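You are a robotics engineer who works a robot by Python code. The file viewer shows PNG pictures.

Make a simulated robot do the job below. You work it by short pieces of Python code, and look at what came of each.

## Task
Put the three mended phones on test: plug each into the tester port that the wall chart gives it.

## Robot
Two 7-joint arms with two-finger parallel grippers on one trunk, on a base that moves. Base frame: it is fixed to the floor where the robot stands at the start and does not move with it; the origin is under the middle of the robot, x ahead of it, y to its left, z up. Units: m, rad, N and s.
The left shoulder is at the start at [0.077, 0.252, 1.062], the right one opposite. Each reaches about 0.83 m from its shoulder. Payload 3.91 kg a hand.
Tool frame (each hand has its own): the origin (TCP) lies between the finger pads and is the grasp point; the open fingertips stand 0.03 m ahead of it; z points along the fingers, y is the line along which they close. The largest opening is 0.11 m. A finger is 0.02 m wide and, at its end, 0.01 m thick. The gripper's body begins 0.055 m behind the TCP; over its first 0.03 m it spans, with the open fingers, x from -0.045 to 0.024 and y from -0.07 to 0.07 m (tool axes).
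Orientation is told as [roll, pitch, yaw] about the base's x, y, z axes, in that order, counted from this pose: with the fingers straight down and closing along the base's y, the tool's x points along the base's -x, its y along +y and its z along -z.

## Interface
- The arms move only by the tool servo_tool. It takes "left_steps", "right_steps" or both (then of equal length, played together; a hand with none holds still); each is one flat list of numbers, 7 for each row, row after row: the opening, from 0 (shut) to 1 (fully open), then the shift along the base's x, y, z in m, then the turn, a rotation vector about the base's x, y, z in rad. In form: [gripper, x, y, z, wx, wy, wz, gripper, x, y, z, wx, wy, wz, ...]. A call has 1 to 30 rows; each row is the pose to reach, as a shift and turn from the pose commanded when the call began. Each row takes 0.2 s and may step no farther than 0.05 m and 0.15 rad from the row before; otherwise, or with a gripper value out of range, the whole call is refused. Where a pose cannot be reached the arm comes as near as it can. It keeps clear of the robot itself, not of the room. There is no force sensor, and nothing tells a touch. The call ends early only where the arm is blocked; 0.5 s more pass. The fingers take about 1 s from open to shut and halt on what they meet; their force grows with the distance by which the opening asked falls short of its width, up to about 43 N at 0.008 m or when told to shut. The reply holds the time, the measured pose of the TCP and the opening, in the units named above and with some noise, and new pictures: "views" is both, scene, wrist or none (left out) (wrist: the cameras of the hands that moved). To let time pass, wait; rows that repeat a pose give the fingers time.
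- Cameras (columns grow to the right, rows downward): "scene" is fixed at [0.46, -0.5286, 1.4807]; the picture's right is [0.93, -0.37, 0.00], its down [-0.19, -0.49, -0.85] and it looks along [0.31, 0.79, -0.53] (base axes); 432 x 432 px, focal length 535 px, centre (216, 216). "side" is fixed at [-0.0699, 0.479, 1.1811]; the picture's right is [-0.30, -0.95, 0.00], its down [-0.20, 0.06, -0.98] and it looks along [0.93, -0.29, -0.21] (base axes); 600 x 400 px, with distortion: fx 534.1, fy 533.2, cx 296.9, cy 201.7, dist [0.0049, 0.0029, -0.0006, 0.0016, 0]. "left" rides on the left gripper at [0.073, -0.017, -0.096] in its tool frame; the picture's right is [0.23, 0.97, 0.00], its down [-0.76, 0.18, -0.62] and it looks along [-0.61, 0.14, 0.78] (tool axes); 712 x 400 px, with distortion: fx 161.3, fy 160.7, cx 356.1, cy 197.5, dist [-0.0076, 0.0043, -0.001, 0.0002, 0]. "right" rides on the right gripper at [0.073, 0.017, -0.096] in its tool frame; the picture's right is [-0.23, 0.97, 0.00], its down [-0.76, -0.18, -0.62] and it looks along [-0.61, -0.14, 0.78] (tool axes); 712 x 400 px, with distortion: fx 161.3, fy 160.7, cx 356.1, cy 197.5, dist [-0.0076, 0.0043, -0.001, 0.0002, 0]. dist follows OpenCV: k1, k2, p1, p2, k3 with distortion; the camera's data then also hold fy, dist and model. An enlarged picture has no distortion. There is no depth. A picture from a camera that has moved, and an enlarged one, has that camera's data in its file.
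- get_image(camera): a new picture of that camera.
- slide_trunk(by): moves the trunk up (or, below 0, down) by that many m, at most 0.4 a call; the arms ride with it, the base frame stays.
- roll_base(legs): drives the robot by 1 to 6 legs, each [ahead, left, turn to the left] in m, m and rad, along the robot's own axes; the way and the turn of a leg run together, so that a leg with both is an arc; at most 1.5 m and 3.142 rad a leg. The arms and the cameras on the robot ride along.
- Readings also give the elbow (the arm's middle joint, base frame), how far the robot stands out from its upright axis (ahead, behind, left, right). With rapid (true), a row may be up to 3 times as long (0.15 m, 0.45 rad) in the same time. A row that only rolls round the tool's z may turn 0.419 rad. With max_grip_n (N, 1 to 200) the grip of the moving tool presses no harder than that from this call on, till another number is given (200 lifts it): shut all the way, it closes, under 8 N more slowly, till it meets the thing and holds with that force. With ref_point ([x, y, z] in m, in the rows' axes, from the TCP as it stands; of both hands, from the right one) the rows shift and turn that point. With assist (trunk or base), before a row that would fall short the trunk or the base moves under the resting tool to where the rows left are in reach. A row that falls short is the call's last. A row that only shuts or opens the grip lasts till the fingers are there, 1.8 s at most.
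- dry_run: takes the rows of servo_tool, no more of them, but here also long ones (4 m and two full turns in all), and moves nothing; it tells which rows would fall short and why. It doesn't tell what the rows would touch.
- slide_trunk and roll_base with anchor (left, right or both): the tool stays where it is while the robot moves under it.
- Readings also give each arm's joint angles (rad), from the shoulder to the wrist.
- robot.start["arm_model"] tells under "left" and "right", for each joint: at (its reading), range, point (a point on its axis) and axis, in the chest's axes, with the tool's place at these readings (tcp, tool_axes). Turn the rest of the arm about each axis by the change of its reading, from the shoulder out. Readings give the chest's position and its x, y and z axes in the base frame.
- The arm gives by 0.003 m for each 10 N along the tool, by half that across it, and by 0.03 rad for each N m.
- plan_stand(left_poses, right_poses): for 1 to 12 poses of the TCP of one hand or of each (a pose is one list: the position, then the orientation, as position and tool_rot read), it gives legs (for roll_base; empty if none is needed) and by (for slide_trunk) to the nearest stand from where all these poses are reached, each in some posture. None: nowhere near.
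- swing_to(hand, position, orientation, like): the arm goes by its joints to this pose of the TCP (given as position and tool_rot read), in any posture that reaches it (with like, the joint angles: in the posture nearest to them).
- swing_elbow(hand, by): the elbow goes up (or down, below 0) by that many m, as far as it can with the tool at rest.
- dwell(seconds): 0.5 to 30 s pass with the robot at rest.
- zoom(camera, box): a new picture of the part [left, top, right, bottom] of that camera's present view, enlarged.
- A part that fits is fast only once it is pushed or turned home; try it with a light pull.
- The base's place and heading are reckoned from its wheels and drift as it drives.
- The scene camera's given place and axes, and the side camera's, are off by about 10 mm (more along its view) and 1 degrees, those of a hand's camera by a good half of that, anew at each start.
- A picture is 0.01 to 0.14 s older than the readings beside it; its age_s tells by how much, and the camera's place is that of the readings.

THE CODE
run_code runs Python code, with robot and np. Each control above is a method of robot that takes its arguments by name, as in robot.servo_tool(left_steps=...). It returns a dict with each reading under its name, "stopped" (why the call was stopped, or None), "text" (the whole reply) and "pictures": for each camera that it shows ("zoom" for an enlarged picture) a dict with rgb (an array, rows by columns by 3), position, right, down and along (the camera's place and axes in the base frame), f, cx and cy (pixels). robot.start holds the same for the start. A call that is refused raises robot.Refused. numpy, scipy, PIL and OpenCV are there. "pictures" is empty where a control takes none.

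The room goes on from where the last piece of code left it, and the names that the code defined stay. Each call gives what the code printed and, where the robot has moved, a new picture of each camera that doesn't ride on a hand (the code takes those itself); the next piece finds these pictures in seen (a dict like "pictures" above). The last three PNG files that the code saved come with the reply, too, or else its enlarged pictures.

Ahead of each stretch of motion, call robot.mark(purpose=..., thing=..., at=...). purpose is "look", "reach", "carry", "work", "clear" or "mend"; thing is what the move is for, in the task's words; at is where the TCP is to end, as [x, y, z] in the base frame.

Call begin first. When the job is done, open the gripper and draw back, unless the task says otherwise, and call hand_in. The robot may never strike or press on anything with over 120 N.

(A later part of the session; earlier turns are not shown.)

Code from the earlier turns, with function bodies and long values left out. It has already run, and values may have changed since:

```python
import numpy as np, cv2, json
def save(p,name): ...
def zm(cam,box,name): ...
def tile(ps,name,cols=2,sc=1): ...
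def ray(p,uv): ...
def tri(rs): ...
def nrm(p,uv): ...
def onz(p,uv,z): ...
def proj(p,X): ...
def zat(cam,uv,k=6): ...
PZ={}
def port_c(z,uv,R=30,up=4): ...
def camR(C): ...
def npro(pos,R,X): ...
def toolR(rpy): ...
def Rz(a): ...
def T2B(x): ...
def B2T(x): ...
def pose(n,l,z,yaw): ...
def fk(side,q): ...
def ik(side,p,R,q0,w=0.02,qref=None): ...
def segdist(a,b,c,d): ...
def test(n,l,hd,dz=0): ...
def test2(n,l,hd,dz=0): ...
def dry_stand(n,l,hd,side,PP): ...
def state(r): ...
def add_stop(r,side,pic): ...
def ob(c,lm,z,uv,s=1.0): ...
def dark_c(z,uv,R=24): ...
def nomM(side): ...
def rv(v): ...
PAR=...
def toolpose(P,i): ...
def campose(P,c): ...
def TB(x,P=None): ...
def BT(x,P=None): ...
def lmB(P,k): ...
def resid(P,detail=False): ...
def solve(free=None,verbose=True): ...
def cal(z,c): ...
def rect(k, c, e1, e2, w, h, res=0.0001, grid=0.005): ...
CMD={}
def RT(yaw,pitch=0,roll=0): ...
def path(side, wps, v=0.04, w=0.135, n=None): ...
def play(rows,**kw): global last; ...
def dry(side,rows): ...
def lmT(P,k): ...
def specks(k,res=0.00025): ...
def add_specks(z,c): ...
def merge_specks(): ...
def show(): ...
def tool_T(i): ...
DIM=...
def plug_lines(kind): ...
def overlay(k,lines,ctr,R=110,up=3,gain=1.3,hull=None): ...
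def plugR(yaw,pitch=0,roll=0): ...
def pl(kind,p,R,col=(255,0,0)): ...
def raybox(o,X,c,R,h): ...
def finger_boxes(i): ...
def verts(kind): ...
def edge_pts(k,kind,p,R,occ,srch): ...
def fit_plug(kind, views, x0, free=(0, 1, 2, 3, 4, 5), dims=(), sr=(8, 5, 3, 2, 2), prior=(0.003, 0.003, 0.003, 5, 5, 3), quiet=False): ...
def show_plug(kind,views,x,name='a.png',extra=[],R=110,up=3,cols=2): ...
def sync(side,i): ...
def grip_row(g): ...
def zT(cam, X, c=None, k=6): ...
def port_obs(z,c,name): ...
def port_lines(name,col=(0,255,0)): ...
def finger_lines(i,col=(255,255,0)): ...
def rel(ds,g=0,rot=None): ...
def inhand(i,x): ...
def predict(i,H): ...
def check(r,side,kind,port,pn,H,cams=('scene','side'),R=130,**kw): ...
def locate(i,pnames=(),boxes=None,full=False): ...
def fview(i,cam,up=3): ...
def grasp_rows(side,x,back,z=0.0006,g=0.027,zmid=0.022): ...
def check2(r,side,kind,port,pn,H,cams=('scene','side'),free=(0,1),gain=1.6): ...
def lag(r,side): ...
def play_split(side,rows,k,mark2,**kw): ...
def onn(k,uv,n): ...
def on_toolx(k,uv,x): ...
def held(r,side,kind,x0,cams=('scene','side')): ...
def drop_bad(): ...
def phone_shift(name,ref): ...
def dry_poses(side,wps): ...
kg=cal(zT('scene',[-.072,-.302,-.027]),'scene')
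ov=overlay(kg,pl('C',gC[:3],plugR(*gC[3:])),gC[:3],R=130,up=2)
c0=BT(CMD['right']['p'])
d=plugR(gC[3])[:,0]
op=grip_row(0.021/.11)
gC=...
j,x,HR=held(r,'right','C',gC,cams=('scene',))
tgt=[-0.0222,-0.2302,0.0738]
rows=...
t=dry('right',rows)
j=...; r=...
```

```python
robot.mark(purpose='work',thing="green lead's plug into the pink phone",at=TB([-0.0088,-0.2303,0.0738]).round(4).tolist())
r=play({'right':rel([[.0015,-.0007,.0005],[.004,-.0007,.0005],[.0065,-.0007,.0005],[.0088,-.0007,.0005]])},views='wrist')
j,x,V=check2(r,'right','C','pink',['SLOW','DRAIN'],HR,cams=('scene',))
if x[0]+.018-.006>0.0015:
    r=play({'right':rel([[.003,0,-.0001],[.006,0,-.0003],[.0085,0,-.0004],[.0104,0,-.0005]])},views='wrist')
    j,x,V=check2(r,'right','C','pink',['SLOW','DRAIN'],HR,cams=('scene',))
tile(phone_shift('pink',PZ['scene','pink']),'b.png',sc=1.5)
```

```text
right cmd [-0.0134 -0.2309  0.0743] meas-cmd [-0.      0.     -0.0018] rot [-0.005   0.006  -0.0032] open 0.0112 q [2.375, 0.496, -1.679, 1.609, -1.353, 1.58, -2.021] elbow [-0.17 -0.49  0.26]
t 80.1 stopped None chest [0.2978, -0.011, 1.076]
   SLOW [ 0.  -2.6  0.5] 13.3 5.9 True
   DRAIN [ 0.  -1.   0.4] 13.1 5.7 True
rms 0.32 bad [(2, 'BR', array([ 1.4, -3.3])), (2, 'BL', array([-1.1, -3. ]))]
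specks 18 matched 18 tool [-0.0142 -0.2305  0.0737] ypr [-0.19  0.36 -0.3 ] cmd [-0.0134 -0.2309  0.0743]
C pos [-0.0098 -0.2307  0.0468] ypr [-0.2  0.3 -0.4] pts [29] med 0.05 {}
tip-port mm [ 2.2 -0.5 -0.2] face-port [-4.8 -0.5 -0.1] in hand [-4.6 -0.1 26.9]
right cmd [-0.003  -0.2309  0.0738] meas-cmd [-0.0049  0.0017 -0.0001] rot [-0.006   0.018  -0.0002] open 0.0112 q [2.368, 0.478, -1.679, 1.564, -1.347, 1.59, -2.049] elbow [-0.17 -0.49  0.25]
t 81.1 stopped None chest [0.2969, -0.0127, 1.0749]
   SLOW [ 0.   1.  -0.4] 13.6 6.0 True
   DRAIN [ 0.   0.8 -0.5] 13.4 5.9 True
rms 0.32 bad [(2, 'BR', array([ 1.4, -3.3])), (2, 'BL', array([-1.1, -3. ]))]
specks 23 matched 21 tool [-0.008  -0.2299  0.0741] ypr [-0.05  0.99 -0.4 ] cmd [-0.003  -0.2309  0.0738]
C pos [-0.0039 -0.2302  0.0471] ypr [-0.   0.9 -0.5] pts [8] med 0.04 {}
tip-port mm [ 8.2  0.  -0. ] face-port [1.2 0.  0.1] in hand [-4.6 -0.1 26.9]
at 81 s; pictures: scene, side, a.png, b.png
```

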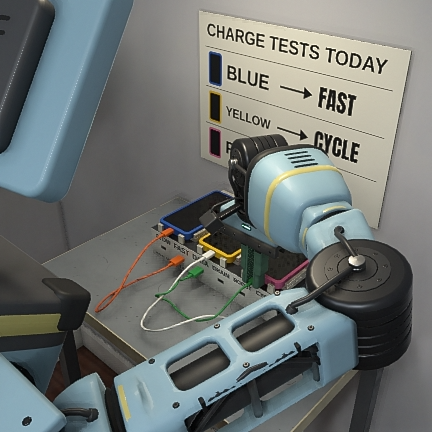

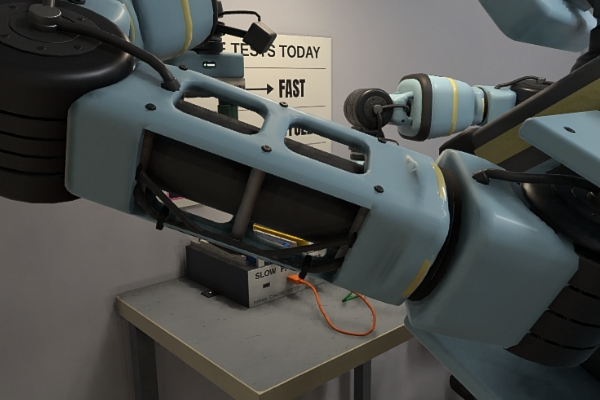

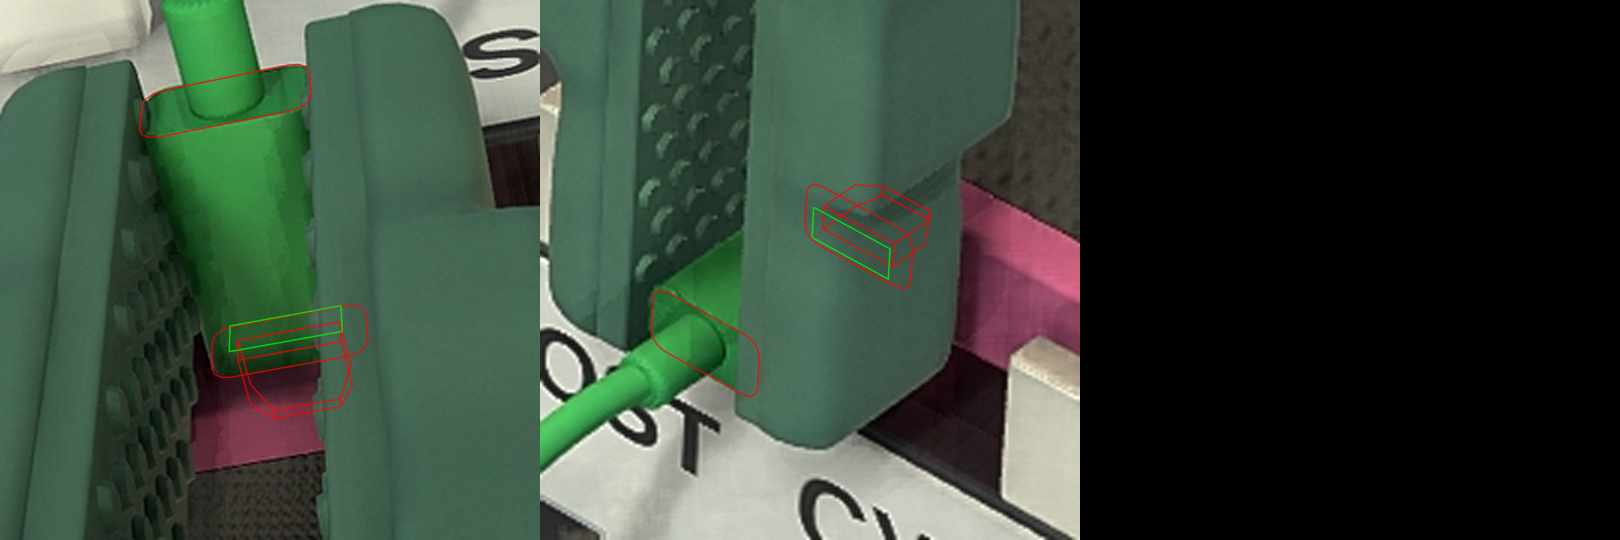

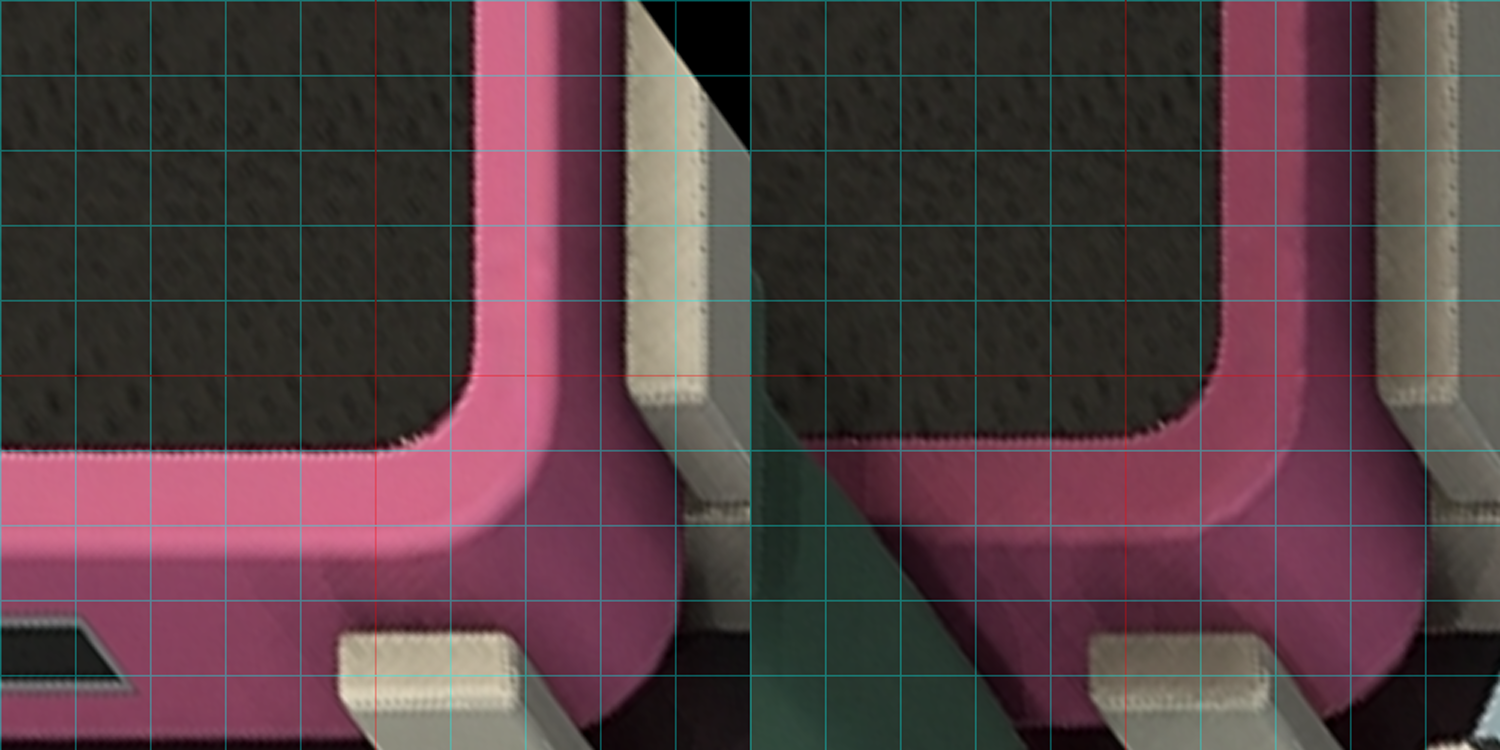

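```python
before=robot.zoom(camera='right',box=[298,150,417,217])['pictures']['zoom']
robot.mark(purpose='work',thing="light pull on the plug in the pink phone",at=TB([-0.0097,-0.2303,0.0738]).round(4).tolist())
r=play({'right':rel([[-.0045,0,.0002],[-.0086,0,.0004]])},views='wrist')
j,x,V=check2(r,'right','C','pink',['SLOW','DRAIN'],HR,cams=('scene',))
after=robot.zoom(camera='right',box=[298,150,417,217])['pictures']['zoom']
tile([{'rgb':np.clip(p['rgb'][140:340,230:430]*1.6,0,255).astype(np.uint8)} for p in (before,after)],'b.png',sc=3.5)
tile(phone_shift('pink',PZ['scene','pink']),'c.png',sc=1.2)
```

```text
right cmd [-0.0116 -0.2309  0.0742] meas-cmd [ 0.0019  0.0012 -0.0009] rot [-0.002  -0.004  -0.0012] open 0.0112 q [2.372, 0.492, -1.676, 1.599, -1.361, 1.576, -2.028] elbow [-0.18 -0.49  0.26]
t 81.8 stopped None chest [0.2983, -0.0114, 1.0761]
   SLOW [ 0.  -0.  -0.5] 13.5 6.0 True
   DRAIN [ 0.  -0.2 -0.6] 13.4 5.8 True
rms 0.32 bad [(2, 'BR', array([ 1.4, -3.3])), (2, 'BL', array([-1.1, -3. ]))]
specks 21 matched 21 tool [-0.0096 -0.2294  0.0736] ypr [-0.08 -0.18 -0.11] cmd [-0.0116 -0.2309  0.0742]
C pos [-0.0049 -0.2296  0.0467] ypr [-0.1 -0.3 -0.2] pts [10] med 0.04 {}
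tip-port mm [ 7.1  0.6 -0.1] face-port [ 0.1  0.6 -0.1] in hand [-4.6 -0.1 26.9]
at 82 s; pictures: scene, side, a.png, b.png, c.png
```

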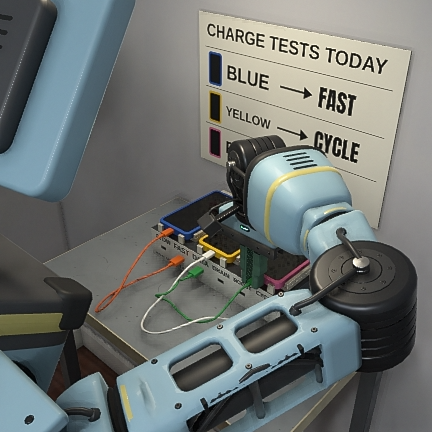

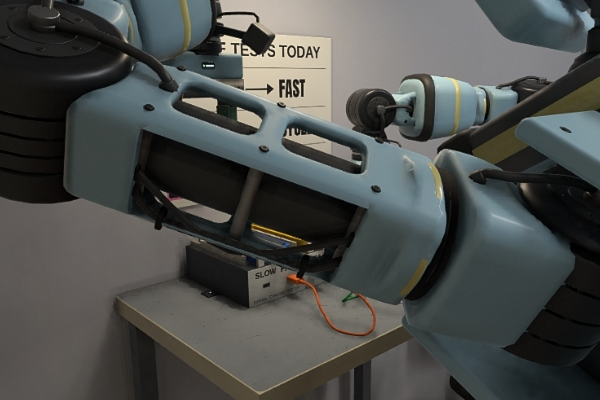

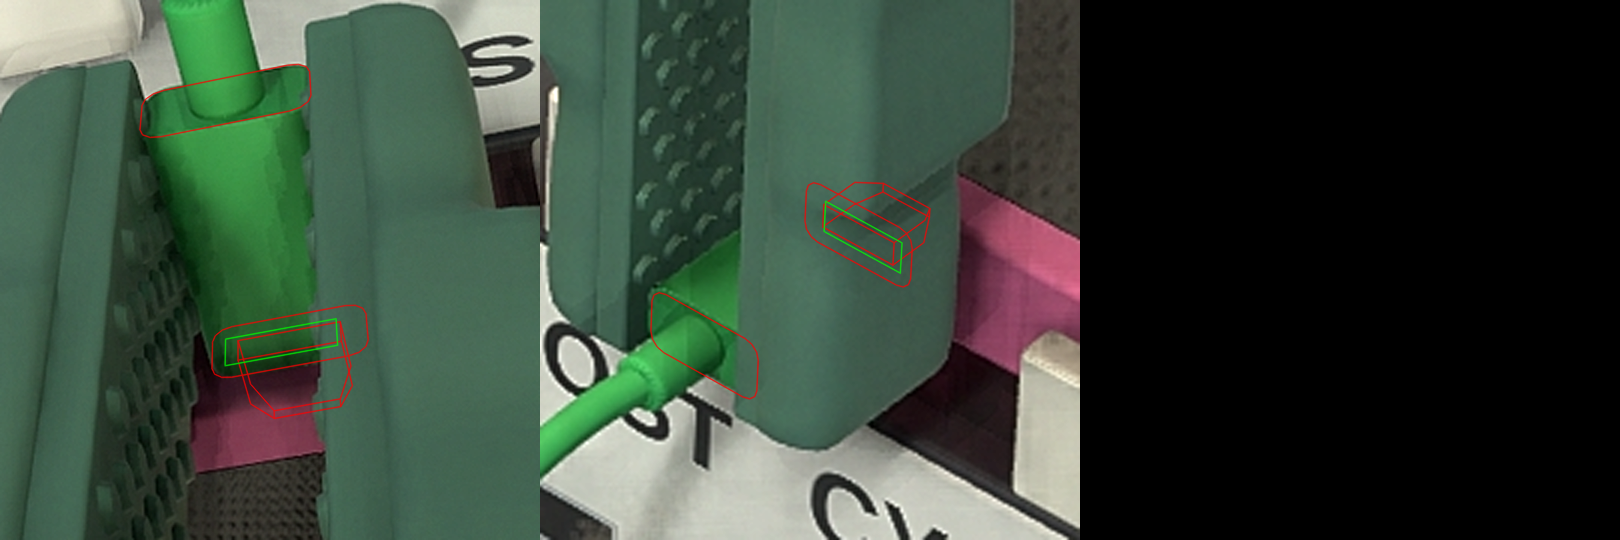

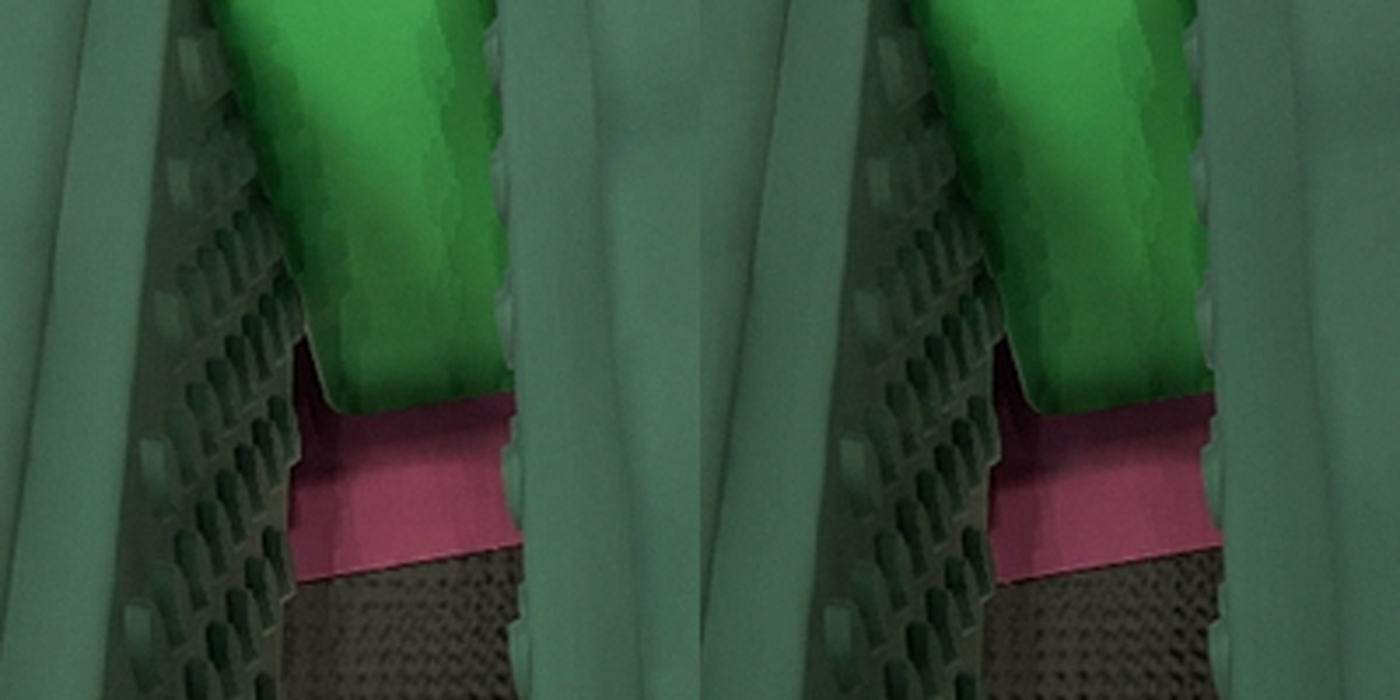

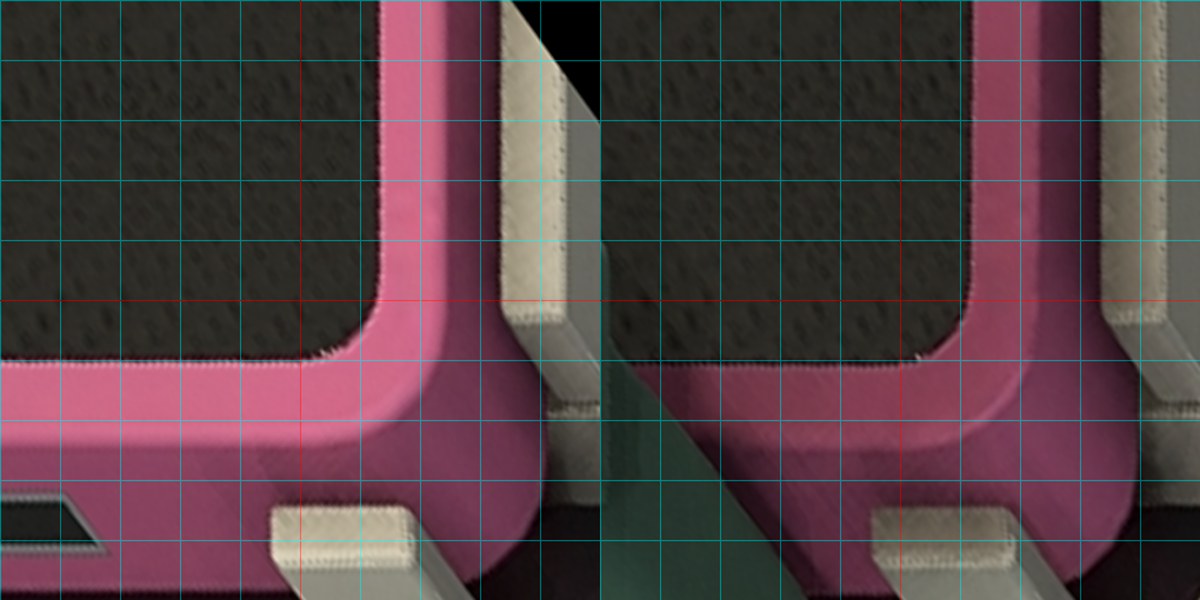

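```python
c0=BT(CMD['right']['p']); tgt=[-.09,-.2,.22]
robot.mark(purpose='clear',thing="green lead's plug in the pink phone",at=TB(tgt).round(4).tolist())
op=grip_row(0.021/.11); CMD['right']['g']=0.021/.11
rows=np.vstack([op,path('right',[(c0+[-.003,0,.025],RT(0),.021),([-0.04,-0.222,0.15],RT(0),.06),(tgt,RT(0),.11)],v=.04)])
t=dry('right',rows); print(len(rows),t)
if 'every row' in t:
    r=play({'right':rows},views='wrist')
    j=add_stop(r,'right',r['pictures']['right']); locate(j,['SLOW','DRAIN','BOOST'])
    a=zm('right',[270,90,510,225],'w1'); b=zm('left',[30,10,290,156],'w2')
    tile([a,b],'a.png',cols=1,sc=1.8)
    tile([zT('right',lmT(PAR,k)+[-.01,0,0],j) for k in ('FAST','DATA','CYCLE','pink')],'b.png',cols=2)
```

```text
7 every row is in reach
right cmd [-0.09 -0.2   0.22] meas-cmd [-0.0011  0.0009 -0.001 ] rot [-0.004  -0.006  -0.0012] open 0.1096 q [2.604, 0.452, -1.508, 1.681, -1.114, 1.784, -1.833] elbow [-0.2  -0.48  0.33]
t 83.8 stopped None chest [0.2974, -0.0111, 1.0781]
   SLOW [ 0.  -0.5  0.3] 12.3 6.1 True
   DRAIN [0.  0.6 0.4] 13.4 5.7 True
   BOOST [0.  0.7 0.5] 13.3 5.6 True
rms 0.33 bad [(2, 'BR', array([ 1.4, -3.3])), (2, 'BL', array([-1.1, -3. ])), (43, 'SLOW', array([ 3.5, -0.1]))]
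specks 48 matched 42 tool [-0.0917 -0.1994  0.2193] ypr [-0.09 -0.37 -0.29] cmd [-0.09 -0.2   0.22]
at 84 s; pictures: scene, side, a.png, b.png
```

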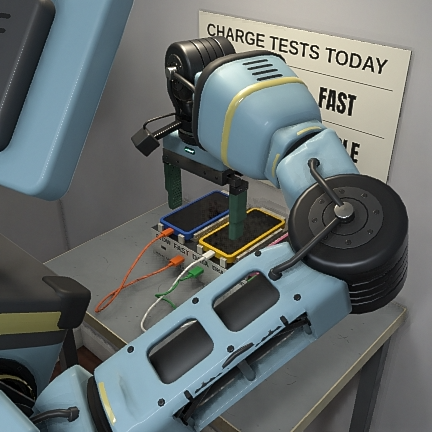

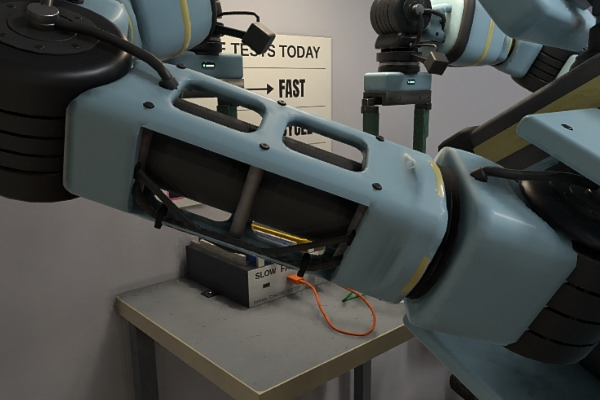

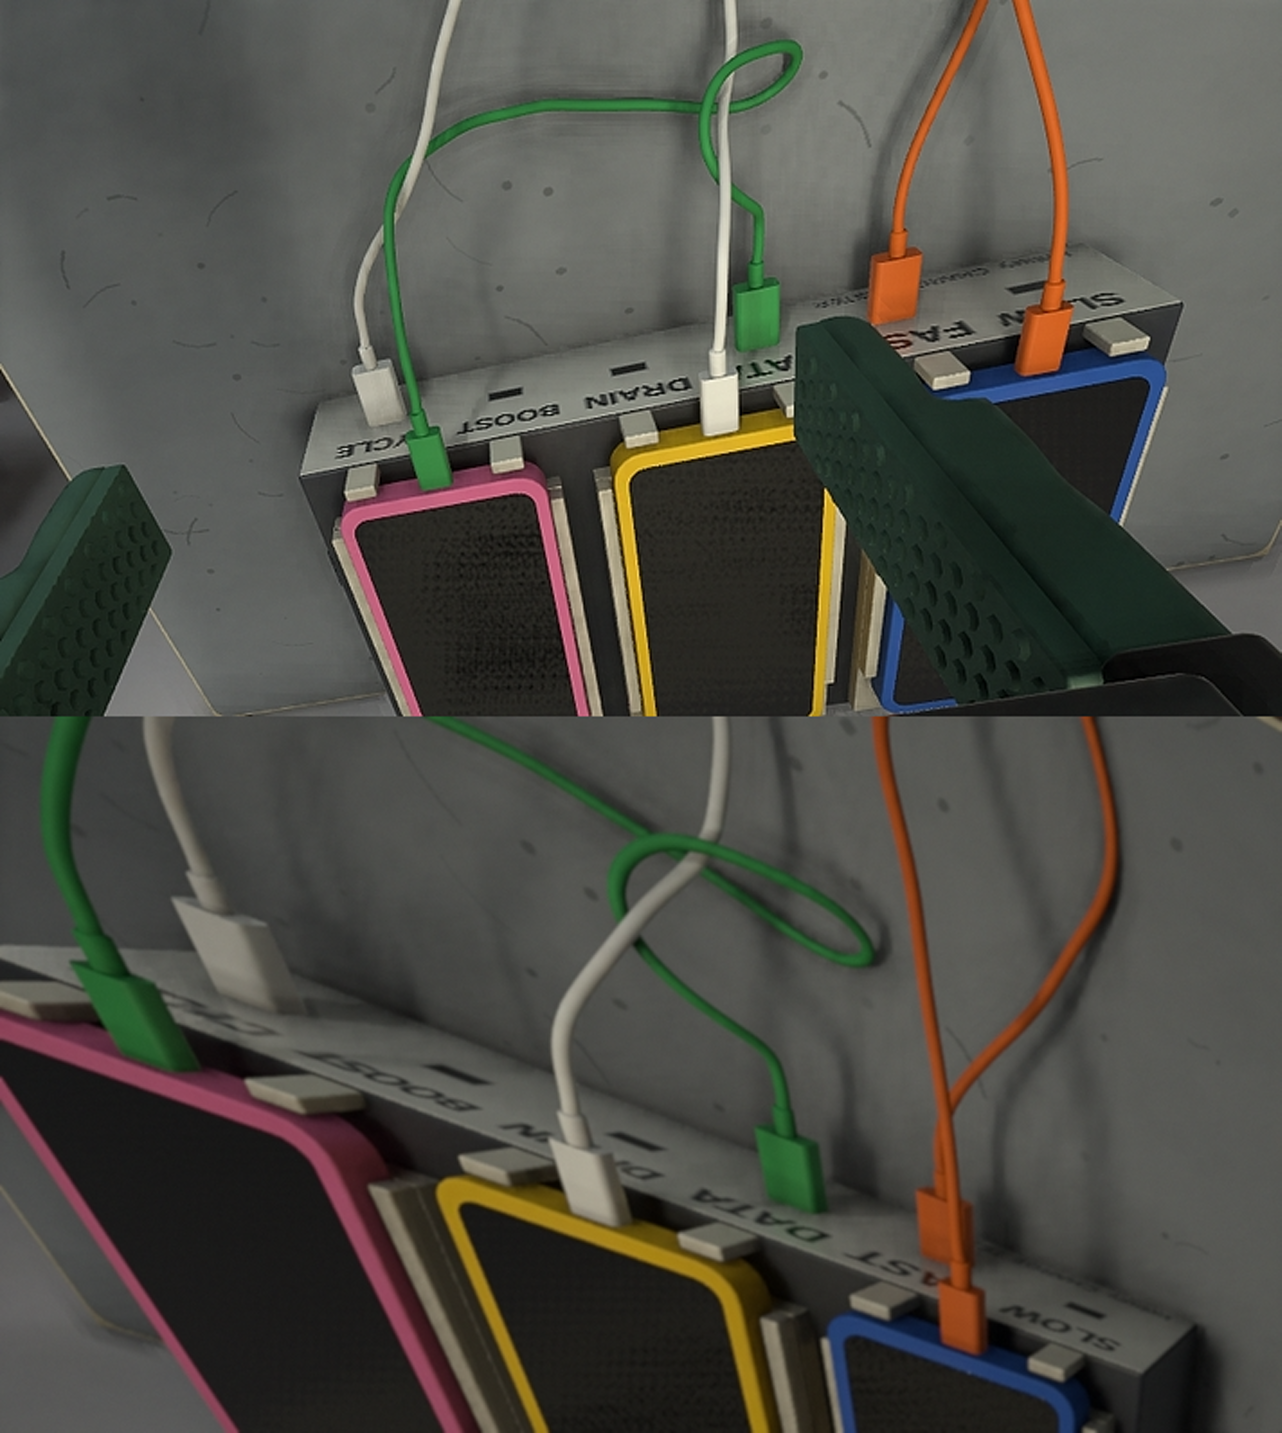

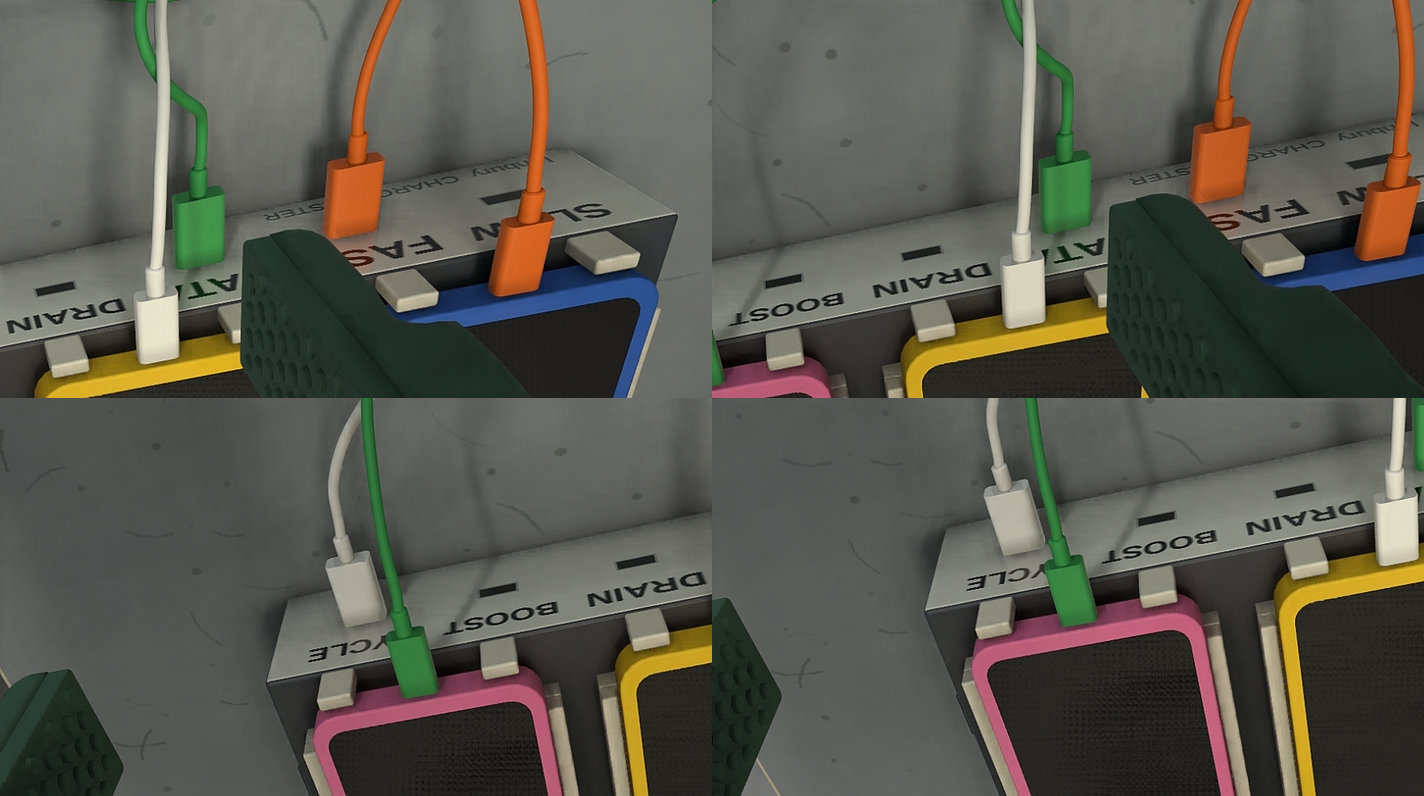

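```python
out=[]
for nme,kind in (('FAST','A'),('DATA','A'),('CYCLE','A'),('blue','C'),('yellow','C'),('pink','C')):
    P=lmT(PAR,nme); x0=np.r_[P-[DIM[kind]['L']/2-.0002,0,0],0,0,0]
    k=cal(zT('right',x0[:3],j),j); blk=[(P+[.0505,0,0],np.eye(3),np.array([.05,.03,.03 if kind=='A' else .006]))]
    x=fit_plug(kind,[(k,blk+finger_boxes(j))],x0,free=(0,1,3),sr=(4,3,2),quiet=True)
    print(nme,'body face to socket, mm:',((x[:3]+[DIM[kind]['L']/2,0,0]-P)*1000).round(1)[:2],'yaw',x[3].round(1))
    out.append(overlay(k,pl(kind,x[:3],plugR(*x[3:]))[:2],x[:3],R=70,up=3))
tile(out,'a.png',cols=3)
```

```text
FAST body face to socket, mm: [0.3 0.2] yaw 0.0
DATA body face to socket, mm: [ 0.4 -0. ] yaw 0.8
CYCLE body face to socket, mm: [0.3 0.3] yaw 0.0
blue body face to socket, mm: [-0.3  0.3] yaw 0.0
yellow body face to socket, mm: [-0.2 -0.1] yaw -0.2
pink body face to socket, mm: [-0.   0.9] yaw -0.3
at 84 s; pictures: a.png
```

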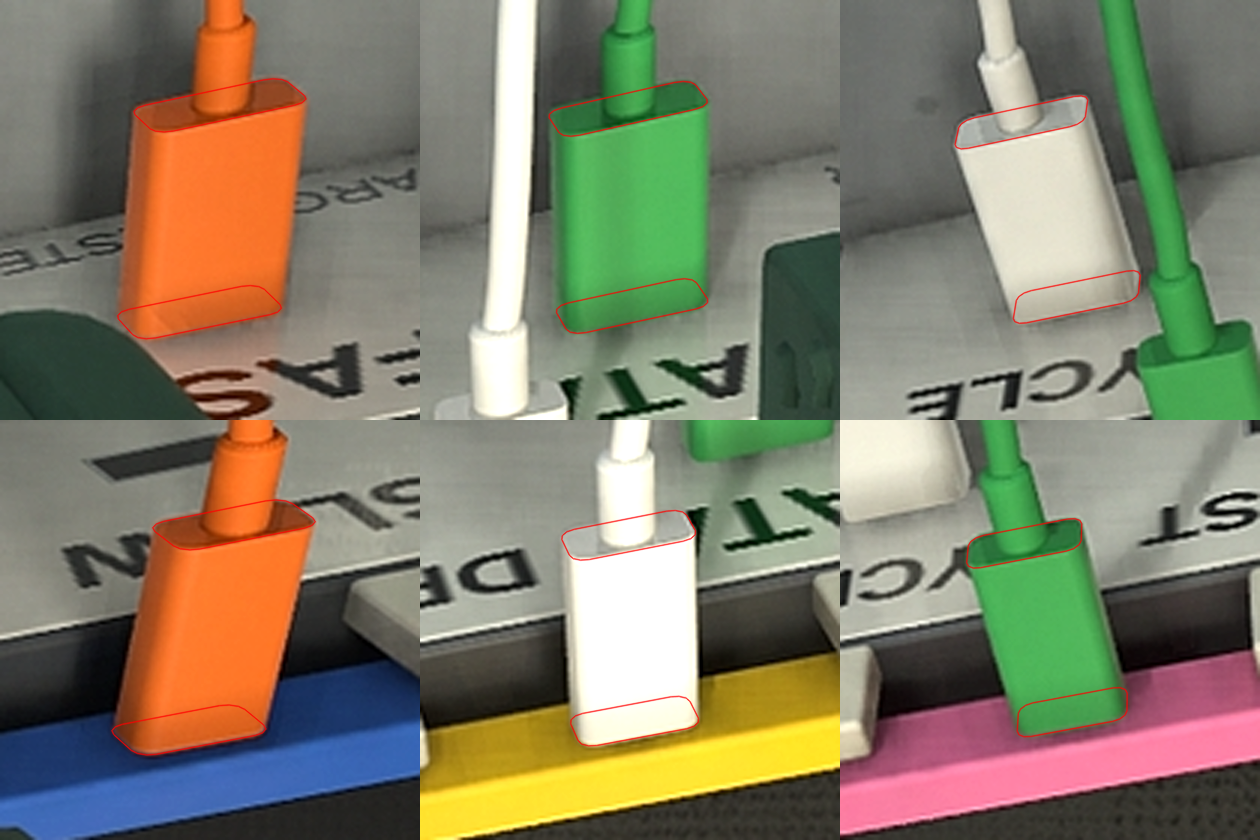

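Request:
hand_in()

```text
Handed in.
```

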